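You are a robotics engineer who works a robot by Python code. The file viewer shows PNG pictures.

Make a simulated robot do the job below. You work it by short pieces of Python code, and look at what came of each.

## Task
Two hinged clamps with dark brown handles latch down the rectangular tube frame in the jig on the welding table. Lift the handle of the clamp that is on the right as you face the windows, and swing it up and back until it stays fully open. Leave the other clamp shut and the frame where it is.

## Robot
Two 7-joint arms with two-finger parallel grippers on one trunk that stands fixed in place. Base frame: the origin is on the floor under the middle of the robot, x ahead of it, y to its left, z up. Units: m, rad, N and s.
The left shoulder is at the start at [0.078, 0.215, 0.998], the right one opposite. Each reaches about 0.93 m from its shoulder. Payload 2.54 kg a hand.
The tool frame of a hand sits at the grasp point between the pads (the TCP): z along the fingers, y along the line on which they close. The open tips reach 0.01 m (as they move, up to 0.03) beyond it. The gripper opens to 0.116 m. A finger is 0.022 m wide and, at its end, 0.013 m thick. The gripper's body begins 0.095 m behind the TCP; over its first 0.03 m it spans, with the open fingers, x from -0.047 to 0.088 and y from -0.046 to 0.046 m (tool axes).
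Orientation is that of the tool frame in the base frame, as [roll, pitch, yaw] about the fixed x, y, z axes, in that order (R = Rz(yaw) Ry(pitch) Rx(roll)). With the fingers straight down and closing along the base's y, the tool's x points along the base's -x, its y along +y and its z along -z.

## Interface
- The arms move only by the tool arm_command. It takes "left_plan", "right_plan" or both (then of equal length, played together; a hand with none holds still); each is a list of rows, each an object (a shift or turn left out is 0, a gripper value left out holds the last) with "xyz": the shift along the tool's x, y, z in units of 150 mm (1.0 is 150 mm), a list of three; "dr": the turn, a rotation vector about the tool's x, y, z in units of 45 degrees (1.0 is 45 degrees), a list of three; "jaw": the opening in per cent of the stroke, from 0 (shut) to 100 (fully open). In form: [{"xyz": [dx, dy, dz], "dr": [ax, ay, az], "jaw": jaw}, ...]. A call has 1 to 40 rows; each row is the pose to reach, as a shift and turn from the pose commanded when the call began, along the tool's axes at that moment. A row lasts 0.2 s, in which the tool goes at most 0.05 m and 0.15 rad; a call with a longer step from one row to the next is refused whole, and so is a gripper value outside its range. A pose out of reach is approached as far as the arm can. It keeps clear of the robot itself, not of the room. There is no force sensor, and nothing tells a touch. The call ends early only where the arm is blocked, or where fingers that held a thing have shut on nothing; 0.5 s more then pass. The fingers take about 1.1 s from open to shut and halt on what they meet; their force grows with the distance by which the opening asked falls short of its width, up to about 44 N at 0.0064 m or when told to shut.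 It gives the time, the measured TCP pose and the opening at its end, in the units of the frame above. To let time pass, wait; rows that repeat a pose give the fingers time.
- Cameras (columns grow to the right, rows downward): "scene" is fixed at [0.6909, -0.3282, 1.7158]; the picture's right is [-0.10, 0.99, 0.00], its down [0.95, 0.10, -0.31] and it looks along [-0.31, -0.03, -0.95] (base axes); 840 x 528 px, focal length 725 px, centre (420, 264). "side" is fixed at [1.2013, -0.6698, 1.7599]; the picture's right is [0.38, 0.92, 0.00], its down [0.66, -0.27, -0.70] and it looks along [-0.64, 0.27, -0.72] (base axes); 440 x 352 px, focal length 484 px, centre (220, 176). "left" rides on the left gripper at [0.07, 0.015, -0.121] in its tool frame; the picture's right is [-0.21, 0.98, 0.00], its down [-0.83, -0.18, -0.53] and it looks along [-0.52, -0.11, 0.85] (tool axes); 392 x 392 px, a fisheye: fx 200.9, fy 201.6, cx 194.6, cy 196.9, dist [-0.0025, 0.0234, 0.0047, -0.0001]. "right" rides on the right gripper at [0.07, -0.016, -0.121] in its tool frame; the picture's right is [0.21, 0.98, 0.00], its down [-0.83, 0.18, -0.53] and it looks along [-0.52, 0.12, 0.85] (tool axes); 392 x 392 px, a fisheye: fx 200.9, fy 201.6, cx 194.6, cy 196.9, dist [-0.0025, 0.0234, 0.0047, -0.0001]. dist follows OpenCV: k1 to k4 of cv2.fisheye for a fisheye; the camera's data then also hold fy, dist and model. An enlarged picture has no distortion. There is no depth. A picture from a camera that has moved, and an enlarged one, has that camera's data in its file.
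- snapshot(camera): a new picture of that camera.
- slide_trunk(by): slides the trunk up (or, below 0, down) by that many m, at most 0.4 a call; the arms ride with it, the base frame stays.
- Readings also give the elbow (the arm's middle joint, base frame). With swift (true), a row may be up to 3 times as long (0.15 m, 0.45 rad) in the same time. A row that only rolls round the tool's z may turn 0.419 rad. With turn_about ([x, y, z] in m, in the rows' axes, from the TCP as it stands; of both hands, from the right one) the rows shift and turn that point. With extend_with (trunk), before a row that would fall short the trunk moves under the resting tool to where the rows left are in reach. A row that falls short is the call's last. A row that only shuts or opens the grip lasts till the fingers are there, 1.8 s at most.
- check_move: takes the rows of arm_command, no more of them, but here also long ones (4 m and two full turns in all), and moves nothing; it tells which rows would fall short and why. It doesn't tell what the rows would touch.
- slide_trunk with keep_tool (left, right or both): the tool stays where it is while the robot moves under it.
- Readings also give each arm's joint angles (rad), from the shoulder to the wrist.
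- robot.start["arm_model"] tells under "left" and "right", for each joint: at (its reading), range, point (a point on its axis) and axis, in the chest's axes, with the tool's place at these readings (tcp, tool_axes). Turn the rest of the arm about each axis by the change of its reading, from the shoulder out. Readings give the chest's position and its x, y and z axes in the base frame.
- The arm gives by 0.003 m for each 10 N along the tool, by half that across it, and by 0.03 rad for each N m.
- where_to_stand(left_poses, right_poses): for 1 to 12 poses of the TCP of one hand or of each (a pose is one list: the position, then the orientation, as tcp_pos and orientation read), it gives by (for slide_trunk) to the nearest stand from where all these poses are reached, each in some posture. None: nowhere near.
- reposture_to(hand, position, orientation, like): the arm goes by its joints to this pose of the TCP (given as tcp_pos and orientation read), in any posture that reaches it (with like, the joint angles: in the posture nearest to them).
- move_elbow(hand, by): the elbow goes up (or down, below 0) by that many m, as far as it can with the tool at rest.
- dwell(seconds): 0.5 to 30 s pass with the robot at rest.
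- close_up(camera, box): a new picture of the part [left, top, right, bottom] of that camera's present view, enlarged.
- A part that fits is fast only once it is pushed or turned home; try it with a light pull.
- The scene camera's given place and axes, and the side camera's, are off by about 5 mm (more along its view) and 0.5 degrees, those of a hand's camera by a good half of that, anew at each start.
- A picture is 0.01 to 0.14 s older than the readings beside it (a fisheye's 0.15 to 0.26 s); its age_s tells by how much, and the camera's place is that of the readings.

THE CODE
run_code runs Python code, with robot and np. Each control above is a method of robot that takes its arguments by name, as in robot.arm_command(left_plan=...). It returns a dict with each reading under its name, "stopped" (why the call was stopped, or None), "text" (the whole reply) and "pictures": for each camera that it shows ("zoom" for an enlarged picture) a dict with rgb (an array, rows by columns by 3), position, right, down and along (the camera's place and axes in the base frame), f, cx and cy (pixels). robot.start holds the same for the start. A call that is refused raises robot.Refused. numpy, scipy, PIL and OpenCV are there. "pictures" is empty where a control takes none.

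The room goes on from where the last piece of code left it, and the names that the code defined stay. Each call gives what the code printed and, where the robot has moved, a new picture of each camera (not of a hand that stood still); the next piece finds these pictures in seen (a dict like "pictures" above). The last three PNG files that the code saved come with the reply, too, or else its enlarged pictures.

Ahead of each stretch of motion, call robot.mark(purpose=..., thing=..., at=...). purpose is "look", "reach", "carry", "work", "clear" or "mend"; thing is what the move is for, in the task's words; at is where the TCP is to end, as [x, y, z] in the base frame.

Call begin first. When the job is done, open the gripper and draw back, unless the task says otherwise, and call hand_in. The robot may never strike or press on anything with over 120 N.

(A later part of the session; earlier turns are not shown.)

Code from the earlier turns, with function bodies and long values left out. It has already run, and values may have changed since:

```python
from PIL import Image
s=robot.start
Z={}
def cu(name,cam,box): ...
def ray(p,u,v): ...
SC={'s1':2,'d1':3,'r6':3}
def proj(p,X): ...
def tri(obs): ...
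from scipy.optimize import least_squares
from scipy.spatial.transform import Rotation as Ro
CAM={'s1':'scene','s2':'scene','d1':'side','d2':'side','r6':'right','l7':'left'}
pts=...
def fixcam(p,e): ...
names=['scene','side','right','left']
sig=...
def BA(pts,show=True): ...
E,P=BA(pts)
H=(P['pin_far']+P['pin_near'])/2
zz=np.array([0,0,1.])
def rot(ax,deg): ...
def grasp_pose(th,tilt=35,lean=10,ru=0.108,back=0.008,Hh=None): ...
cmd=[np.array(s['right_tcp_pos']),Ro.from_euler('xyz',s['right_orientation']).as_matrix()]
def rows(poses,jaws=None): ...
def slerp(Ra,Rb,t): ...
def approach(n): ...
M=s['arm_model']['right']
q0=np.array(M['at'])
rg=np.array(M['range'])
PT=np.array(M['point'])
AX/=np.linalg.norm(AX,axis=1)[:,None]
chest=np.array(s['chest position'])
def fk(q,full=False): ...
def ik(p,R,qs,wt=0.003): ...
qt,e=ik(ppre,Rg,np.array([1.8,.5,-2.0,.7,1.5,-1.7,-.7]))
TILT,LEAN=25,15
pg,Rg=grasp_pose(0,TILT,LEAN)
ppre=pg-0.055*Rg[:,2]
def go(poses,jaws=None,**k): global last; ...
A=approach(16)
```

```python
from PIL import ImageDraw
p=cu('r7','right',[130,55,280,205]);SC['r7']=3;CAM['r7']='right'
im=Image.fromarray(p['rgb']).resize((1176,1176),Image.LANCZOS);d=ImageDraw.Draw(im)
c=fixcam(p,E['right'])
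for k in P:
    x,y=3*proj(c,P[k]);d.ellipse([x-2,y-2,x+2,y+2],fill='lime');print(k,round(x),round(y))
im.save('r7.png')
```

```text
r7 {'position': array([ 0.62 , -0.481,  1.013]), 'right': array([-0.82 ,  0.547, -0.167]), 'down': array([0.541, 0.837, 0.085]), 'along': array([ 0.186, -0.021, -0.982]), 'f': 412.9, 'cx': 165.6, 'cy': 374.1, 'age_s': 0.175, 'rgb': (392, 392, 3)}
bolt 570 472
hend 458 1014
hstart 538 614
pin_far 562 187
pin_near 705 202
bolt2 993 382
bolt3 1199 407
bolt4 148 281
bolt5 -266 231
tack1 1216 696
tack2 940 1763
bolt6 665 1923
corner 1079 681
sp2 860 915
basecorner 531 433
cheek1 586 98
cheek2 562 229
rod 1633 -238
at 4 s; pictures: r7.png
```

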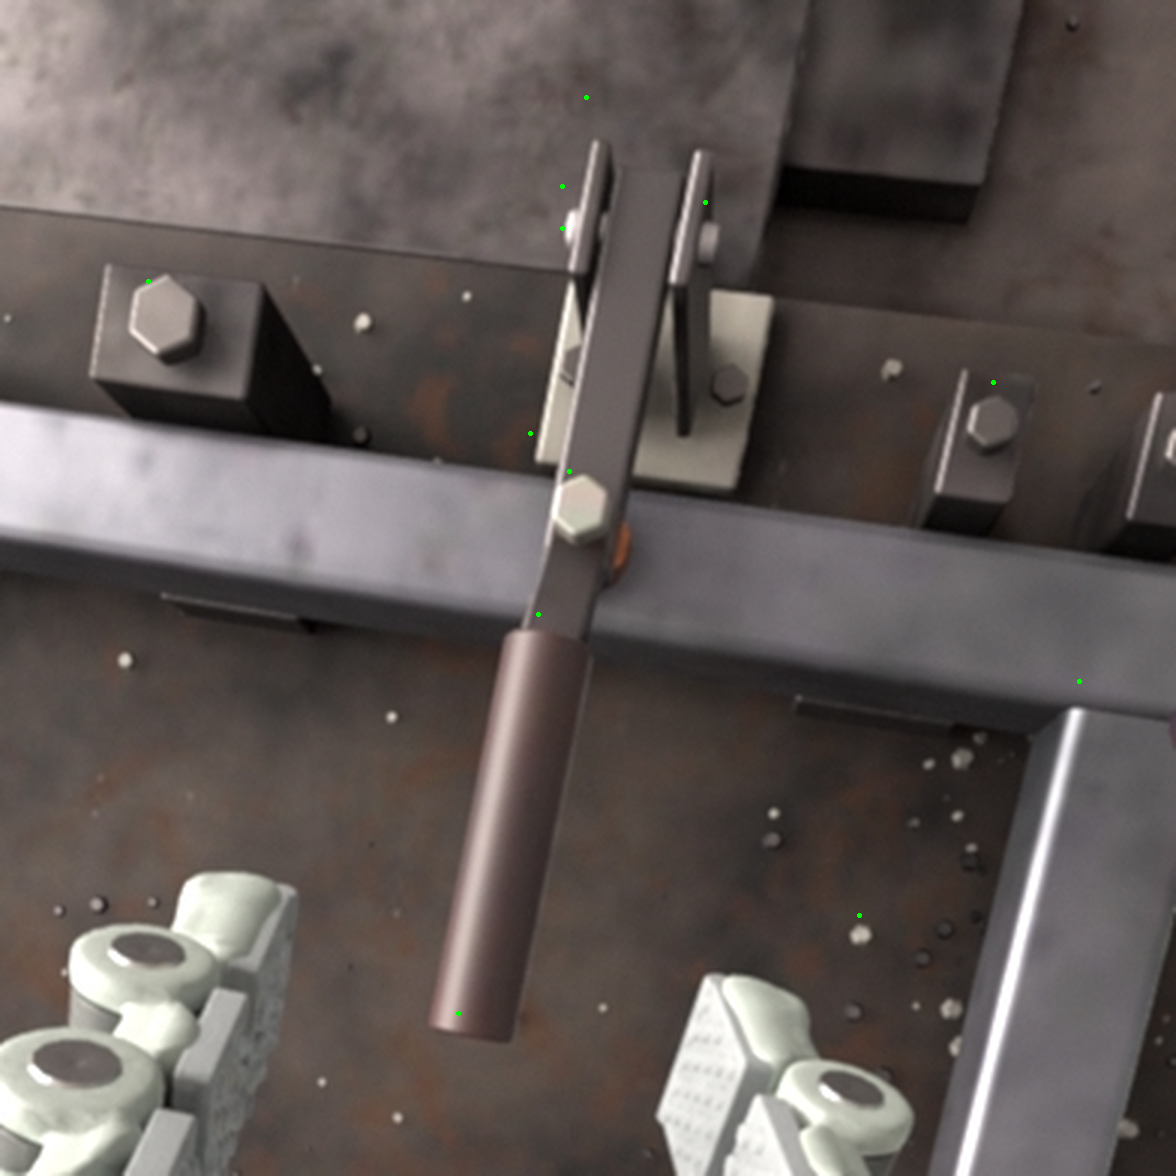

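```python
add={'bolt':(579,507),'hend':(472,1031),'hstart':(547,643),'pin_far':(567,228),'pin_near':(715,243),'bolt2':(994,420),'bolt4':(160,315),'corner':(1073,708),'sp2':(861,935),'basecorner':(537,461),'cheek1':(594,141),'cheek2':(570,270)}
for k,v in add.items(): pts[k]['r7']=v
np.set_printoptions(precision=4,suppress=True,linewidth=160)
E,P=BA(pts)
Hold=H.copy()
H=(P['pin_far']+P['pin_near'])/2
u=P['hend']-H;u[2]=0;u/=np.linalg.norm(u);w=np.cross(u,zz)
print(H,H-Hold,u)
for k in P: print(k,np.array([(P[k]-H)@u,(P[k]-H)@w,(P[k]-H)[2]]))
# finger symmetry check in the tool frame
pm=np.array(last['right_tcp_pos']);Rm=Ro.from_euler('xyz',last['right_orientation']).as_matrix()
for c in [Z['r7'],fixcam(Z['r7'],E['right'])]:
    o=Rm.T@(c['position']-pm);a=Rm.T@ray(c,146/3,950/3);b=Rm.T@ray(c,851/3,1090/3)
    for zt in [-0.005,0.0,0.005]:
        print(o+a*(zt-o[2])/a[2],o+b*(zt-o[2])/b[2])
```

```text
scene [ 0.0013 -0.0014  0.0009 -0.0017  0.0046 -0.    ]
side [-0.0014  0.0012 -0.0007 -0.0005 -0.0067  0.0008]
right [ 0.0005 -0.0024  0.001   0.0025  0.0084 -0.0004]
left [ 0.0003 -0.0012 -0.0007  0.0023  0.0005 -0.0004]
bolt [ 0.5897 -0.5607  0.8098] [0.0013 0.0021 0.0022] [('s1', 0.4), ('d1', 0.4), ('r6', 0.9), ('l7', 0.2), ('r7', 0.6)]
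hend [ 0.6492 -0.5008  0.8157] [0.0013 0.0019 0.0023] [('s1', 0.5), ('d1', 0.1), ('r6', 0.5), ('r7', 1.1)]
hstart [ 0.6055 -0.5446  0.8138] [0.0013 0.002  0.0022] [('s1', 0.5), ('d1', 0.4), ('r6', 0.3), ('l7', 0.5), ('r7', 0.4)]
pin_far [ 0.5661 -0.6004  0.8024] [0.0014 0.0022 0.0023] [('s1', 0.4), ('d1', 0.2), ('r7', 0.9)]
pin_near [ 0.5499 -0.5842  0.8024] [0.0014 0.0022 0.0023] [('s1', 0.6), ('l7', 0.1), ('r7', 1.2)]
bolt2 [ 0.5291 -0.5364  0.7991] [0.0013 0.002  0.0022] [('s1', 0.6), ('d1', 0.4), ('r6', 0.5), ('l7', 0.3), ('r7', 0.9)]
bolt3 [ 0.5079 -0.5155  0.7988] [0.0013 0.002  0.0023] [('s2', 0.6), ('d2', 0.2), ('r6', 0.5), ('l7', 0.5)]
bolt4 [ 0.6281 -0.635   0.7988] [0.0014 0.0023 0.0022] [('s1', 0.5), ('d1', 0.3), ('l7', 0.8), ('r7', 1.0)]
bolt5 [ 0.6845 -0.6915  0.7982] [0.0016 0.0026 0.0024] [('s2', 0.5), ('d2', 0.5), ('l7', 0.3)]
tack1 [ 0.5238 -0.4777  0.7899] [0.0013 0.0019 0.0023] [('s1', 0.3), ('d2', 0.5), ('r6', 0.2), ('l7', 0.3)]
tack2 [ 0.6544 -0.3474  0.7912] [0.0015 0.0018 0.0036] [('s2', 0.0), ('d2', 0.0)]
bolt6 [ 0.7099 -0.3489  0.7994] [0.0015 0.0017 0.0035] [('s2', 0.1), ('d2', 0.1)]
corner [ 0.5387 -0.4917  0.7885] [0.0013 0.0019 0.0023] [('s1', 0.4), ('d1', 0.4), ('r6', 1.0), ('l7', 0.2), ('r7', 0.6)]
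sp2 [ 0.5821 -0.4792  0.7538] [0.0013 0.0019 0.0026] [('s1', 0.2), ('d1', 0.2), ('r7', 0.3)]
basecorner [ 0.5841 -0.5937  0.7558] [0.0014 0.0022 0.0024] [('s1', 0.6), ('d1', 0.9), ('l7', 0.5), ('r7', 0.2)]
cheek1 [ 0.5576 -0.6054  0.8079] [0.0014 0.0022 0.0022] [('s1', 0.4), ('d1', 0.3), ('l7', 0.8), ('r7', 0.2)]
cheek2 [ 0.5709 -0.5918  0.8083] [0.0014 0.0022 0.0022] [('s1', 0.7), ('d1', 0.2), ('l7', 0.9), ('r7', 0.4)]
rod [ 0.3548 -0.5787  0.7294] [0.0024 0.0025 0.0042] [('s2', 0.1), ('d2', 0.2)]
[ 0.558  -0.5923  0.8024] [-0.0013  0.0013 -0.0039] [0.706  0.7083 0.    ]
bolt [0.0448 0.0001 0.0074]
hend [0.1292 0.     0.0133]
hstart [0.0673 0.     0.0114]
pin_far [0.     0.0115 0.    ]
pin_near [-0.     -0.0115 -0.    ]
bolt2 [ 0.0192 -0.0599 -0.0034]
bolt3 [ 0.019  -0.0897 -0.0036]
bolt4 [ 0.0193  0.0798 -0.0036]
bolt5 [ 0.0191  0.1596 -0.0042]
tack1 [ 0.057  -0.1051 -0.0125]
tack2 [ 0.2415 -0.1046 -0.0112]
bolt6 [ 0.2797 -0.0643 -0.003 ]
corner [ 0.0577 -0.0847 -0.0139]
sp2 [ 0.0971 -0.0628 -0.0486]
basecorner [ 0.0175  0.0194 -0.0466]
cheek1 [-0.0095  0.0089  0.0055]
cheek2 [0.0094 0.0088 0.0059]
rod [-0.1339 -0.1535 -0.073 ]
[ 0.0114 -0.0381 -0.005 ] [ 0.0113  0.0383 -0.005 ]
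[ 0.0089 -0.0391  0.    ] [0.0087 0.0405 0.    ]
[ 0.0063 -0.0401  0.005 ] [0.0062 0.0428 0.005 ]
[ 0.0145 -0.0364 -0.005 ] [ 0.0145  0.0385 -0.005 ]
[ 0.012  -0.0374  0.    ] [0.012  0.0408 0.    ]
[ 0.0095 -0.0383  0.005 ] [0.0095 0.0431 0.005 ]
at 4 s; pictures: none, as the robot has not moved
```

```python
p=cu('r8','right',[95,115,295,285]);SC['r8']=3
Image.fromarray(p['rgb']).resize((1176,1176),Image.LANCZOS).save('r8.png')
p=cu('s3','scene',[220,385,350,495]);SC['s3']=2
Image.fromarray(p['rgb']).resize((1680,1056),Image.LANCZOS).save('s3.png')
p=cu('d3','side',[170,235,250,299]);SC['d3']=3
Image.fromarray(p['rgb']).resize((1320,1056),Image.LANCZOS).save('d3.png')
```

```text
r8 {'position': array([ 0.6196, -0.4812,  1.0128]), 'right': array([-0.8204,  0.547 , -0.1668]), 'down': array([0.5408, 0.8369, 0.0845]), 'along': array([ 0.1858, -0.0209, -0.9823]), 'f': 336.1, 'cx': 194.8, 'cy': 188.9, 'age_s': 0.175, 'rgb': (392, 392, 3)}
s3 {'position': array([ 0.6909, -0.3282,  1.7158]), 'right': array([-0.105 ,  0.9945,  0.    ]), 'down': array([ 0.946 ,  0.0999, -0.3085]), 'along': array([-0.3068, -0.0324, -0.9512]), 'f': 3481.6, 'cx': 1068.0, 'cy': -580.8, 'age_s': 0.036, 'rgb': (528, 840, 3)}
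d3 {'position': array([ 1.2013, -0.6698,  1.7599]), 'right': array([0.3814, 0.9244, 0.    ]), 'down': array([ 0.6622, -0.2733, -0.6977]), 'along': array([-0.6449,  0.2661, -0.7164]), 'f': 2659.6, 'cx': 275.0, 'cy': -324.5, 'age_s': 0.021, 'rgb': (352, 440, 3)}
at 4 s; pictures: r8.png, s3.png, d3.png
```

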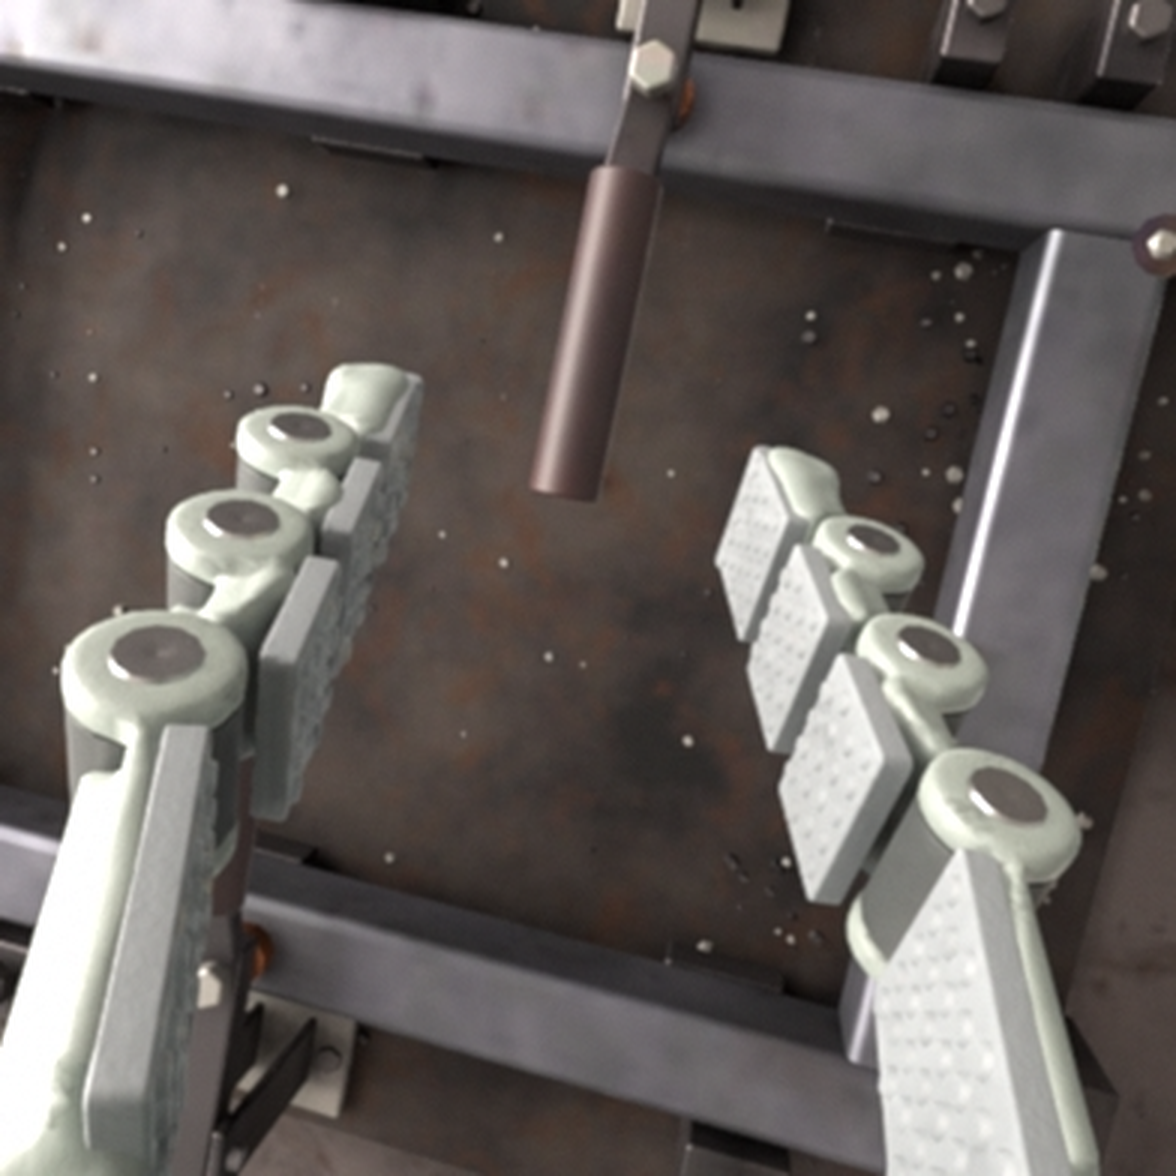

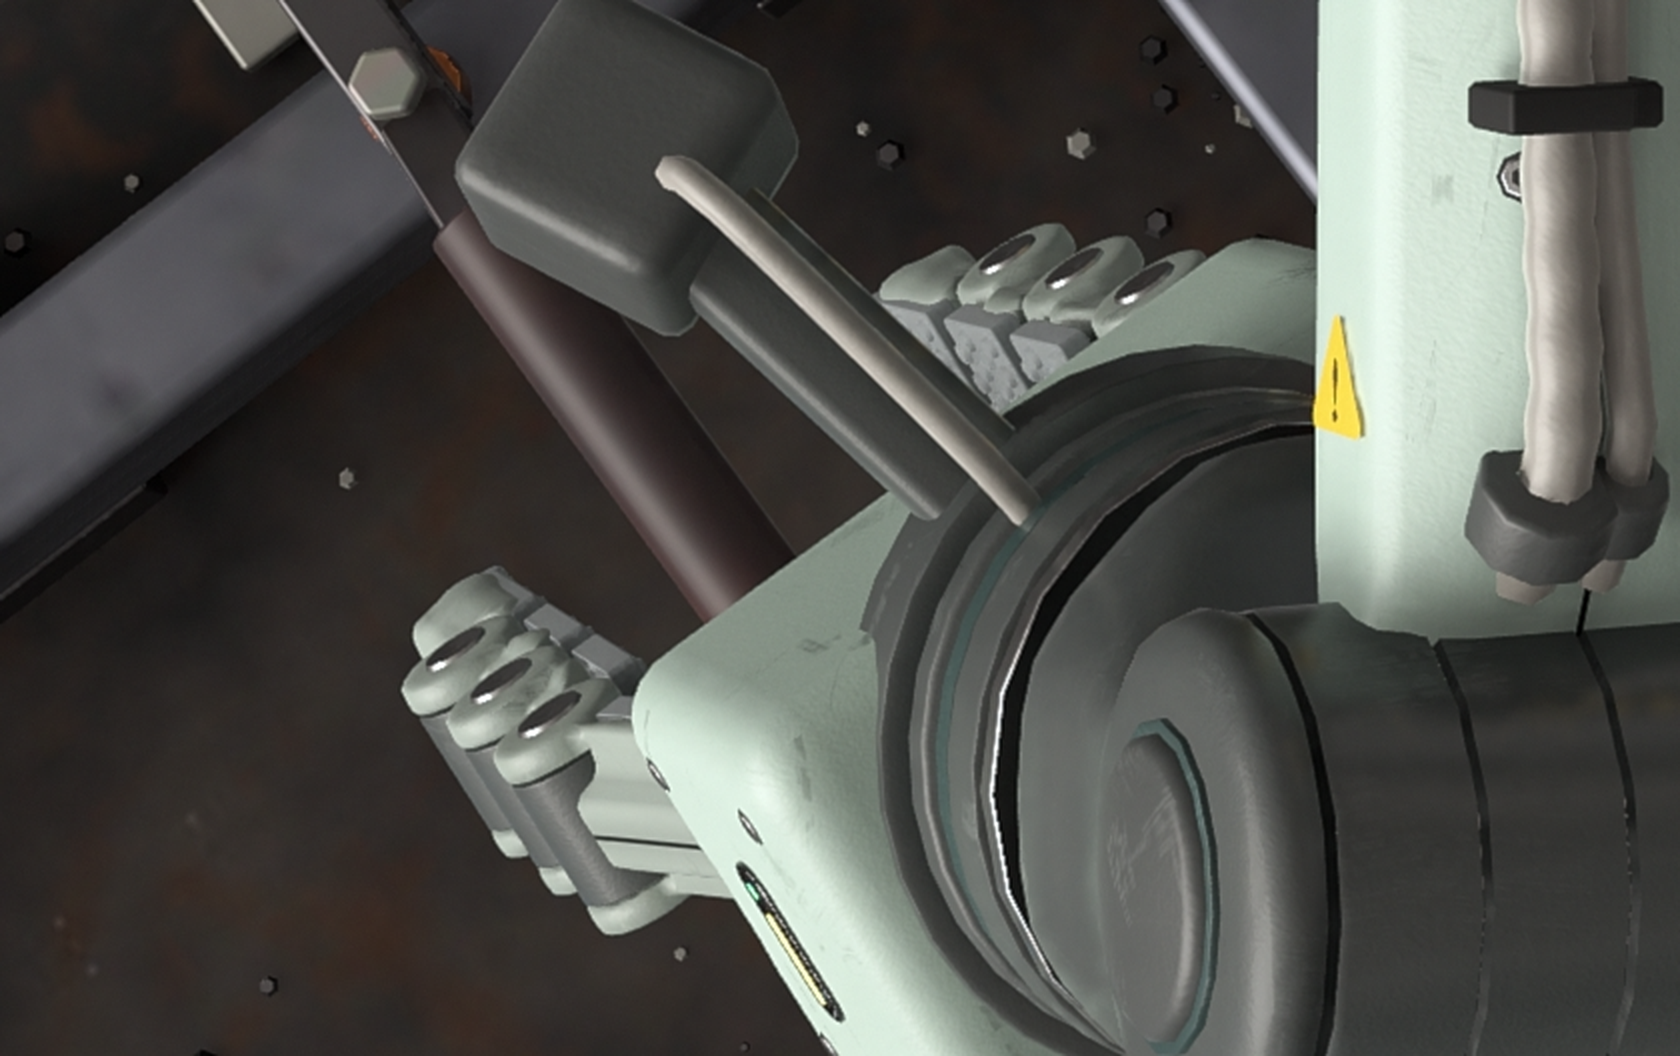

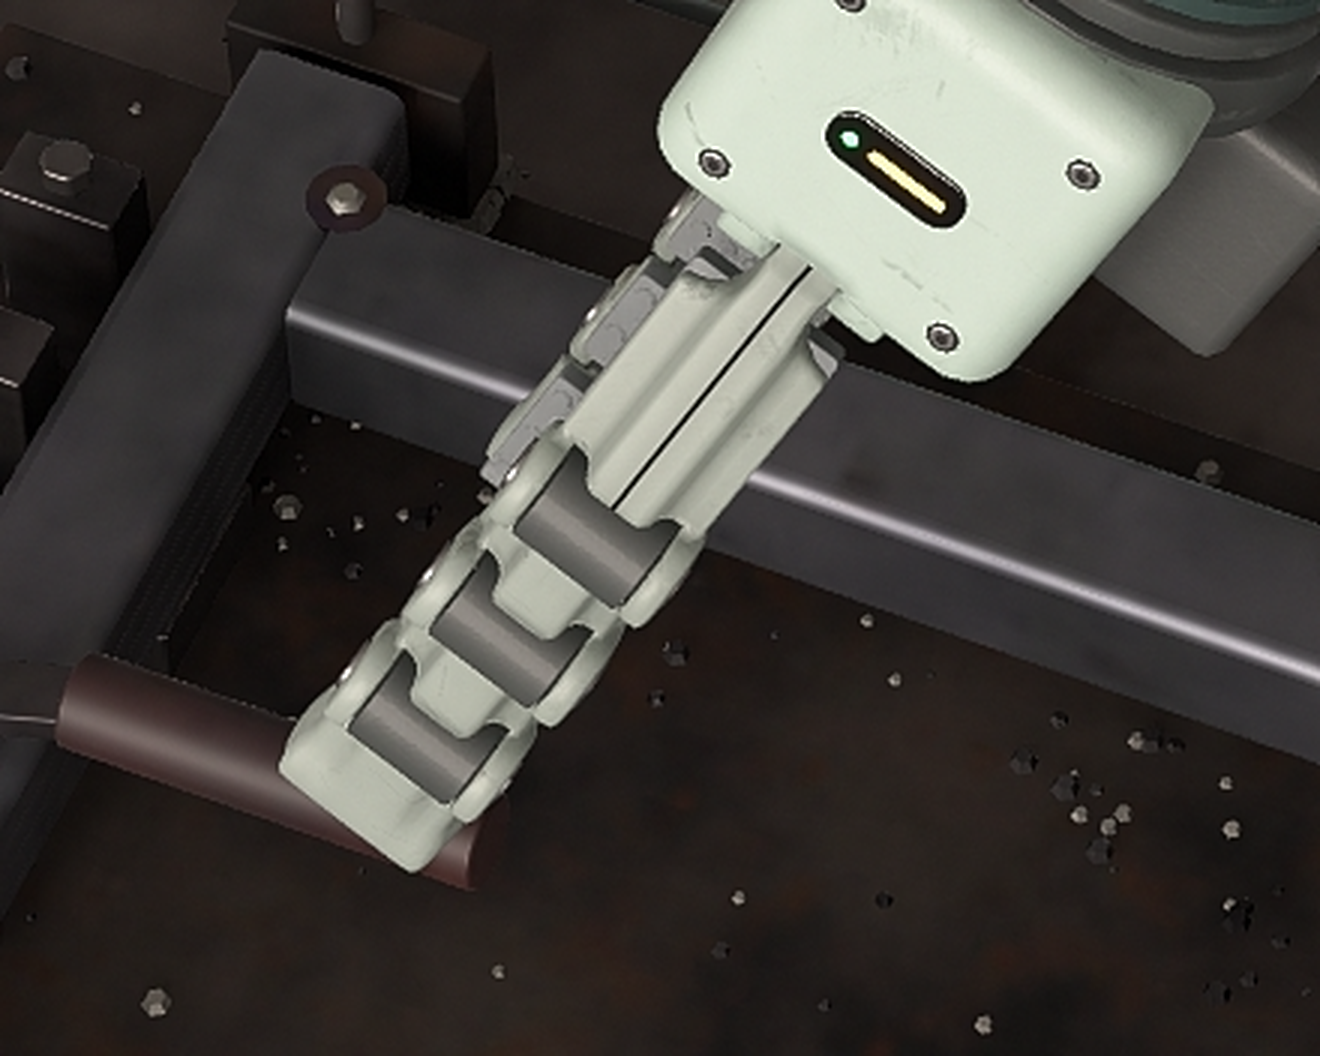

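```python
CAM.update({'r8':'right','s3':'scene','d3':'side'})
pts.update({'fa1':{'r8':(301,425),'s3':(454,648),'d3':(350,667)},
'fa2':{'r8':(243,518),'s3':(501,680),'d3':(432,568)},
'fa3':{'r8':(158,652),'s3':(550,713),'d3':(515,467)},
'fb1':{'r8':(875,540),'s3':(1005,254)},
'fb2':{'r8':(930,645),'s3':(1072,268),'d3':(595,309)},
'fb3':{'r8':(1010,794),'s3':(1143,283),'d3':(677,205)},
'tipa':{'r8':(420,376),'s3':(500,567)}})
pts['tack1']['r8']=(1163,244)
E,P=BA(pts,False);print(E)
for k in ['fa1','fb1','fa2','fb2','fa3','fb3','tipa','hend','hstart']: print(k,Rm.T@(P[k]-pm))
print((P['pin_far']+P['pin_near'])/2-H)
c=fixcam(Z['d3'],E['side']);o=Rm.T@(c['position']-pm)
for uv,y in [((618,505),-0.048),((280,768),-0.033),((414,872),-0.033),((714,163),-0.046),((942,337),-0.046)]:
    a=Rm.T@ray(c,uv[0]/3,uv[1]/3);print(o+a*(y-o[1])/a[1])
```

```text
{'scene': array([ 0.002 , -0.0036,  0.0032, -0.0064,  0.0068, -0.0011]), 'side': array([ 0.0014, -0.0044, -0.0034, -0.0044, -0.006 , -0.0032]), 'right': array([-0.0004,  0.0001,  0.0034,  0.0012,  0.0151,  0.002 ]), 'left': array([ 0.0006, -0.0001,  0.0011,  0.0017,  0.0033,  0.0005])}
fa1 [ 0.0097 -0.036  -0.0012]
fb1 [ 0.0099  0.0408 -0.0019]
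fa2 [ 0.0098 -0.0366 -0.0254]
fb2 [ 0.004   0.0466 -0.0032]
fa3 [ 0.01   -0.0372 -0.0493]
fb3 [ 0.0091  0.0427 -0.0465]
tipa [ 0.0078 -0.0236  0.0254]
hend [-0.0226  0.0048  0.0544]
hstart [0.0326 0.005  0.0822]
[ 0.0017  0.0037 -0.0002]
[-0.0019 -0.048  -0.0663]
[ 0.0078 -0.033   0.0251]
[-0.0142 -0.033   0.0251]
[ 0.0156 -0.046  -0.119 ]
[-0.0181 -0.046  -0.1193]
at 4 s; pictures: none, as the robot has not moved
```

```python
pts['fb2'].pop('d3');pts['fb3'].pop('d3')
keys=list(pts)
x0=np.concatenate([np.zeros(24)]+[tri(pts[k])[0] for k in keys]+[np.zeros(6)])
def res(x,det=False):
    E={n:x[6*i:6*i+6] for i,n in enumerate(names)}
    C={n:fixcam(Z[n],E[CAM[n]]+(x[-6:] if n=='r6' else 0)) for n in CAM}
    r=[E[n]/sig[n] for n in names]+[x[-6:]/np.array([.001]*3+[.002]*3)];D={};T={}
    for i,k in enumerate(keys):
        X=x[24+3*i:27+3*i];D[k]=[];T[k]=Rm.T@(X-pm)
        for n,uv in pts[k].items():
            e=(proj(C[n],X)-np.array(uv)/SC[n]);r.append(e);D[k].append((n,round(float(np.linalg.norm(e)),1)))
    for j in '123': r.append((T['fa'+j]*[1,-1,1]-T['fb'+j])/0.0004)
    c=C['d3'];o=Rm.T@(c['position']-pm);xs=[]
    for uv,y in [((618,505),-0.048),((280,768),-0.033),((414,872),-0.033)]:
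        a=Rm.T@ray(c,uv[0]/3,uv[1]/3);xs.append((o+a*(y-o[1])/a[1])[0])
    r.append(np.array([xs[0],(xs[1]+xs[2])/2])/0.001)
    return (E,D,T) if det else np.concatenate(r)
o=least_squares(res,x0,loss='soft_l1',f_scale=2,x_scale=0.003)
E,D,T=res(o.x,True);P={k:o.x[24+3*i:27+3*i] for i,k in enumerate(keys)}
print(E,o.x[-6:],o.cost)
for k in keys: print(k,P[k],T[k],D[k])
Hn=(P['pin_far']+P['pin_near'])/2;print(Hn,Hn-H)
```

```text
{'scene': array([ 0.0009, -0.0035,  0.0011, -0.0052,  0.0047,  0.    ]), 'side': array([ 0.001 , -0.0036, -0.0004, -0.005 , -0.0086, -0.    ]), 'right': array([-0.0015, -0.0024,  0.0012,  0.0012,  0.011 ,  0.0015]), 'left': array([ 0.0002, -0.0005, -0.0004,  0.0008,  0.0006, -0.0005])} [ 0.0002  0.0007  0.0001 -0.0014  0.0002 -0.0004] 21.941305642490924
bolt [ 0.5909 -0.5607  0.8108] [0.0539 0.0034 0.0963] [('s1', 0.4), ('d1', 0.6), ('r6', 0.9), ('l7', 0.1), ('r7', 0.5)]
hend [ 0.6504 -0.5009  0.8169] [-0.0201  0.0022  0.0554] [('s1', 0.6), ('d1', 0.6), ('r6', 0.5), ('r7', 1.7)]
hstart [ 0.6068 -0.5446  0.8148] [0.0351 0.0025 0.0833] [('s1', 0.4), ('d1', 0.2), ('r6', 0.4), ('l7', 0.4), ('r7', 0.9)]
pin_far [ 0.5675 -0.6003  0.8033] [ 0.0901 -0.0058  0.1243] [('s1', 0.5), ('d1', 0.3), ('r7', 1.1)]
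pin_near [ 0.5512 -0.5842  0.8032] [0.0927 0.0163 0.119 ] [('s1', 0.5), ('l7', 0.1), ('r7', 1.0)]
bolt2 [ 0.5305 -0.5365  0.7998] [0.0794 0.0639 0.1026] [('s1', 0.5), ('d1', 0.4), ('r6', 0.4), ('l7', 0.3), ('r7', 0.5)]
bolt3 [ 0.5093 -0.5156  0.7996] [0.0828 0.0927 0.0958] [('s2', 0.6), ('d2', 0.3), ('r6', 0.5), ('l7', 0.5)]
bolt4 [ 0.6293 -0.6348  0.7998] [ 0.0635 -0.0707  0.1353] [('s1', 0.2), ('d1', 0.3), ('l7', 0.7), ('r7', 0.5)]
bolt5 [ 0.6857 -0.6913  0.7994] [ 0.0544 -0.1476  0.1545] [('s2', 0.6), ('d2', 0.5), ('l7', 0.3)]
tack1 [ 0.5253 -0.4778  0.7906] [0.0464 0.11   0.0841] [('s1', 0.1), ('d2', 0.5), ('r6', 0.2), ('l7', 0.5), ('r8', 0.6)]
tack2 [ 0.6557 -0.3476  0.7927] [-0.12    0.1098  0.0048] [('s2', 0.0), ('d2', 0.1)]
bolt6 [ 0.7111 -0.349   0.8012] [-0.1557  0.0689 -0.0091] [('s2', 0.2), ('d2', 0.2)]
corner [ 0.5401 -0.4918  0.7894] [0.0431 0.0906 0.0897] [('s1', 0.5), ('d1', 0.5), ('r6', 1.2), ('l7', 0.2), ('r7', 1.1)]
sp2 [ 0.5835 -0.4793  0.7547] [-0.0092  0.0787  0.1086] [('s1', 0.1), ('d1', 0.1), ('r7', 0.1)]
basecorner [ 0.5855 -0.5936  0.7567] [ 0.0544 -0.0014  0.1597] [('s1', 0.5), ('d1', 0.9), ('l7', 0.6), ('r7', 0.4)]
cheek1 [ 0.5589 -0.6053  0.8087] [ 0.1012 -0.0049  0.123 ] [('s1', 0.3), ('d1', 0.2), ('l7', 0.9), ('r7', 0.3)]
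cheek2 [ 0.5722 -0.5918  0.8092] [ 0.0842 -0.0048  0.1145] [('s1', 0.8), ('d1', 0.2), ('l7', 0.9), ('r7', 0.7)]
rod [ 0.3562 -0.579   0.7289] [0.2002 0.172  0.2071] [('s2', 0.3), ('d2', 0.4)]
fa1 [ 0.6623 -0.5209  0.8897] [ 0.012  -0.0386 -0.0006] [('r8', 0.4), ('s3', 0.1), ('d3', 0.3)]
fa2 [ 0.6658 -0.5101  0.911 ] [ 0.012  -0.0392 -0.0248] [('r8', 0.1), ('s3', 0.2), ('d3', 0.5)]
fa3 [ 0.6693 -0.4994  0.9323] [ 0.0121 -0.0398 -0.0488] [('r8', 0.2), ('s3', 0.4), ('d3', 0.8)]
fb1 [ 0.6097 -0.468   0.8696] [ 0.012   0.0387 -0.0007] [('r8', 1.4), ('s3', 0.5)]
fb2 [ 0.6124 -0.4565  0.8907] [ 0.0121  0.0392 -0.0249] [('r8', 0.8), ('s3', 0.5)]
fb3 [ 0.6151 -0.4449  0.9117] [ 0.0122  0.0397 -0.0489] [('r8', 0.5), ('s3', 0.4)]
tipa [ 0.6517 -0.5236  0.8624] [ 0.0102 -0.0261  0.0259] [('r8', 1.6), ('s3', 0.8)]
[ 0.5593 -0.5923  0.8032] [0.0013 0.0001 0.0008]
at 4 s; pictures: none, as the robot has not moved
```

```python
H=Hn.copy();u=P['hend']-H;u[2]=0;u/=np.linalg.norm(u);w=np.cross(u,zz)
R0=np.array([-u,np.cross(-zz,-u),-zz]).T
pg,Rg=grasp_pose(0,TILT,LEAN,back=0.010)
a,Ra=cmd
ts=[0.1,0.32,0.6,0.84,0.97,1.0]
L=[(a+(pg-a)*t,slerp(Ra,Rg,t)) for t in ts]+[(pg,Rg)]
robot.mark(purpose='reach',thing='handle of the right clamp',at=pg.tolist())
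go(L,[45,43,40,36,32,28,7])
p=cu('r9','right',[115,75,285,245]);Image.fromarray(p['rgb']).resize((784,784),Image.LANCZOS).save('r9.png')
p=cu('d4','side',[130,236,210,300]);Image.fromarray(p['rgb']).resize((880,704),Image.LANCZOS).save('d4.png')
```

```text
time_s: 6.7
left_tcp_pos: [0.403, -0.0691, 1.1193]
left_orientation: [-3.139, -0.001, -3.141]
left_finger_gap: 0.1159
left_joint angles: [2.281, 0.134, -1.403, 1.377, -0.89, 1.909, -1.714]
left_elbow: [0.3387, 0.2428, 1.2278]
right_tcp_pos: [0.6369, -0.5116, 0.8256]
right_orientation: [-2.854, -0.42, -2.476]
right_finger_gap: 0.0137
right_joint angles: [-1.08, 2.499, 0.602, 1.033, 1.801, -1.477, -0.546]
right_elbow: [0.338, -0.414, 1.1188]
right joints allow a turn about the tool's z of: [3.491, -2.443]
trunk travel left (down, up): [-0.235, 0.054]
chest position: [0.0481, -0.0003, 0.9972]
chest axes: [[1.0, 0.0, -0.0004], [0.0, 1.0, 0.0003], [0.0004, -0.0003, 1.0]]
err mm [ 0.0208 -0.5075  1.0086] rot [-0.0005 -0.0001  0.0016]
r9 {'position': array([ 0.6119, -0.506 ,  0.9625]), 'right': array([-0.8206,  0.5477, -0.1632]), 'down': array([0.5411, 0.8366, 0.0863]), 'along': array([ 0.1838, -0.0175, -0.9828]), 'f': 379.2, 'cx': 181.5, 'cy': 287.5, 'age_s': 0.17, 'rgb': (392, 392, 3)}
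d4 {'position': array([ 1.2013, -0.6698,  1.7599]), 'right': array([0.3814, 0.9244, 0.    ]), 'down': array([ 0.6622, -0.2733, -0.6977]), 'along': array([-0.6449,  0.2661, -0.7164]), 'f': 2659.6, 'cx': 495.0, 'cy': -330.0, 'age_s': 0.016, 'rgb': (352, 440, 3)}
at 7 s; pictures: scene, right, side, r9.png, d4.png
```

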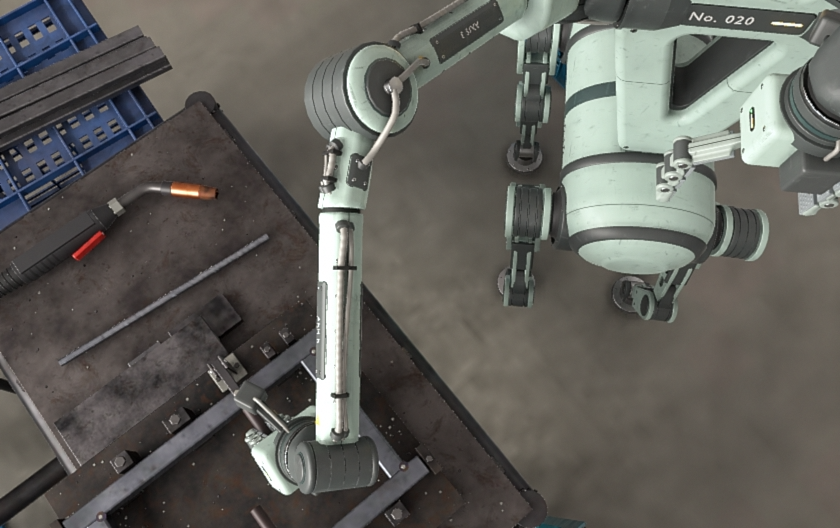

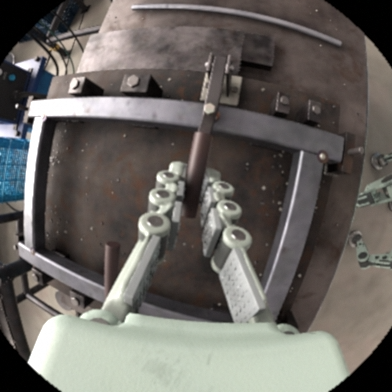

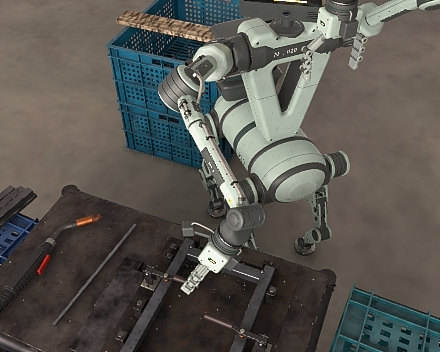

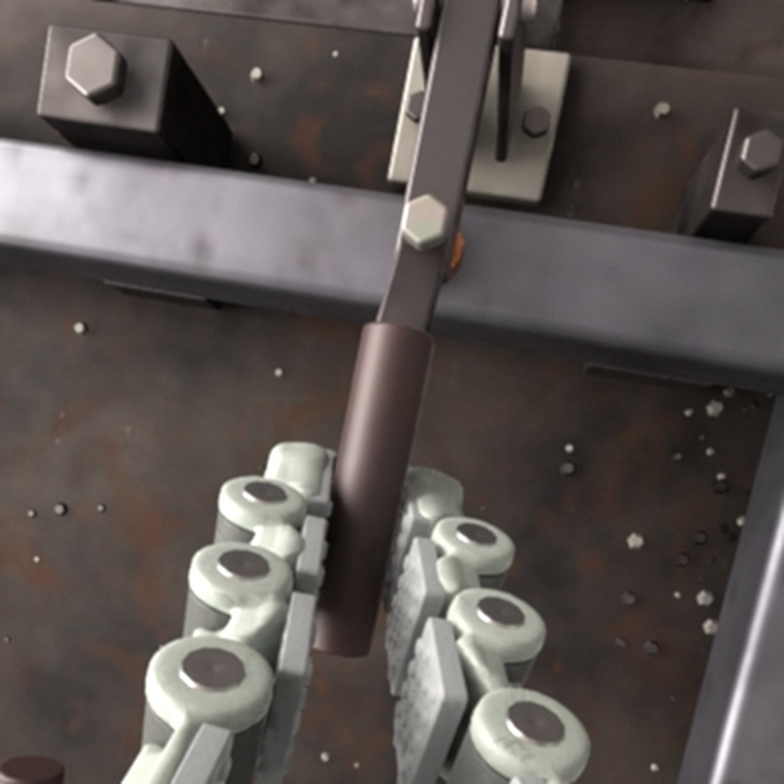

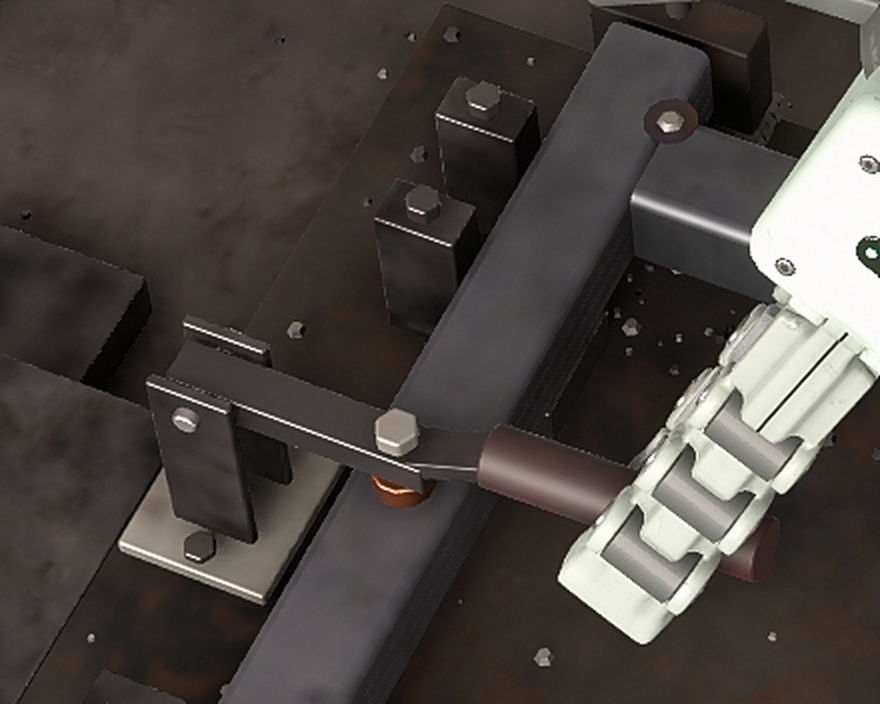

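```python
def gp(th,extra=0): return grasp_pose(th,TILT+extra,LEAN,back=0.010)
ths=[1,3,6,9.5,13.5,18,23,28.5,34,40,46,52,58,64,69.5,74.5,79,82.5,85]
L=[gp(t) for t in ths]
print(robot.check_move(right_plan=rows(L))['text'])
robot.mark(purpose='work',thing='handle of the right clamp',at=L[-1][0].tolist())
go(L)
def views(th,tag):
    p=cu('r'+tag,'right',[115,75,285,245]);Image.fromarray(p['rgb']).resize((784,784),Image.LANCZOS).save('r'+tag+'.png')
    for nm,cam,box,k in [('d','side',[100,218,190,290],3),('s','scene',[130,290,290,400],1.5)]:
        p=cu(nm+tag,cam,box);h,wd=p['rgb'].shape[:2]
        im=Image.fromarray(p['rgb']).resize((int(wd*k),int(h*k)),Image.LANCZOS);d=ImageDraw.Draw(im);c=fixcam(p,E[cam])
        for kk in ['bolt','hstart','hend']:
            x,y=k*proj(c,H+rot(w,th)@(P[kk]-H));d.ellipse([x-2,y-2,x+2,y+2],fill='lime');print(cam,kk,round(x),round(y))
        im.save(nm+tag+'.png')
views(85,'85')
```

```text
every row is in reach
time_s: 8.8
left_tcp_pos: [0.4026, -0.0684, 1.1193]
left_orientation: [-3.139, -0.001, -3.141]
left_finger_gap: 0.1159
left_joint angles: [2.281, 0.136, -1.403, 1.379, -0.89, 1.908, -1.714]
left_elbow: [0.3387, 0.2428, 1.2278]
right_tcp_pos: [0.6203, -0.5298, 0.8785]
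right_orientation: [-2.909, 0.075, -2.462]
right_finger_gap: 0.0087
right_joint angles: [-0.815, 2.138, 0.688, 1.262, 1.845, -1.302, -0.576]
right_elbow: [0.2328, -0.5045, 1.1252]
right joints allow a turn about the tool's z of: [3.665, -2.443]
trunk travel left (down, up): [-0.235, 0.054]
chest position: [0.0475, 0.0007, 0.9981]
chest axes: [[1.0, -0.0001, 0.0001], [0.0001, 1.0, -0.0007], [-0.0001, 0.0007, 1.0]]
stopped in row 9 (right hand): the held thing left the tool; the commanded pose is now the measured one
err mm [ 70.731   68.9456 -38.3975] rot [ 0.1089  0.9507 -0.2341]
r85 {'position': array([ 0.5492, -0.5691,  0.9936]), 'right': array([-0.7496,  0.6174, -0.2388]), 'down': array([0.4259, 0.726 , 0.5399]), 'along': array([ 0.5067,  0.303 , -0.8071]), 'f': 379.2, 'cx': 181.5, 'cy': 287.5, 'age_s': 0.173, 'rgb': (392, 392, 3)}
d85 {'position': array([ 1.2013, -0.6698,  1.7599]), 'right': array([0.3814, 0.9244, 0.    ]), 'down': array([ 0.6622, -0.2733, -0.6977]), 'along': array([-0.6449,  0.2661, -0.7164]), 'f': 2364.1, 'cx': 586.7, 'cy': -205.3, 'age_s': 0.019, 'rgb': (352, 440, 3)}
side bolt 667 599
side hstart 638 508
side hend 607 269
s85 {'position': array([ 0.6909, -0.3282,  1.7158]), 'right': array([-0.105 ,  0.9945,  0.    ]), 'down': array([ 0.946 ,  0.0999, -0.3085]), 'along': array([-0.3068, -0.0324, -0.9512]), 'f': 3481.6, 'cx': 1428.0, 'cy': -124.8, 'age_s': 0.034, 'rgb': (528, 840, 3)}
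scene bolt 610 489
scene hstart 565 454
scene hend 462 395
at 9 s; pictures: scene, right, side, r85.png, d85.png, s85.png
```

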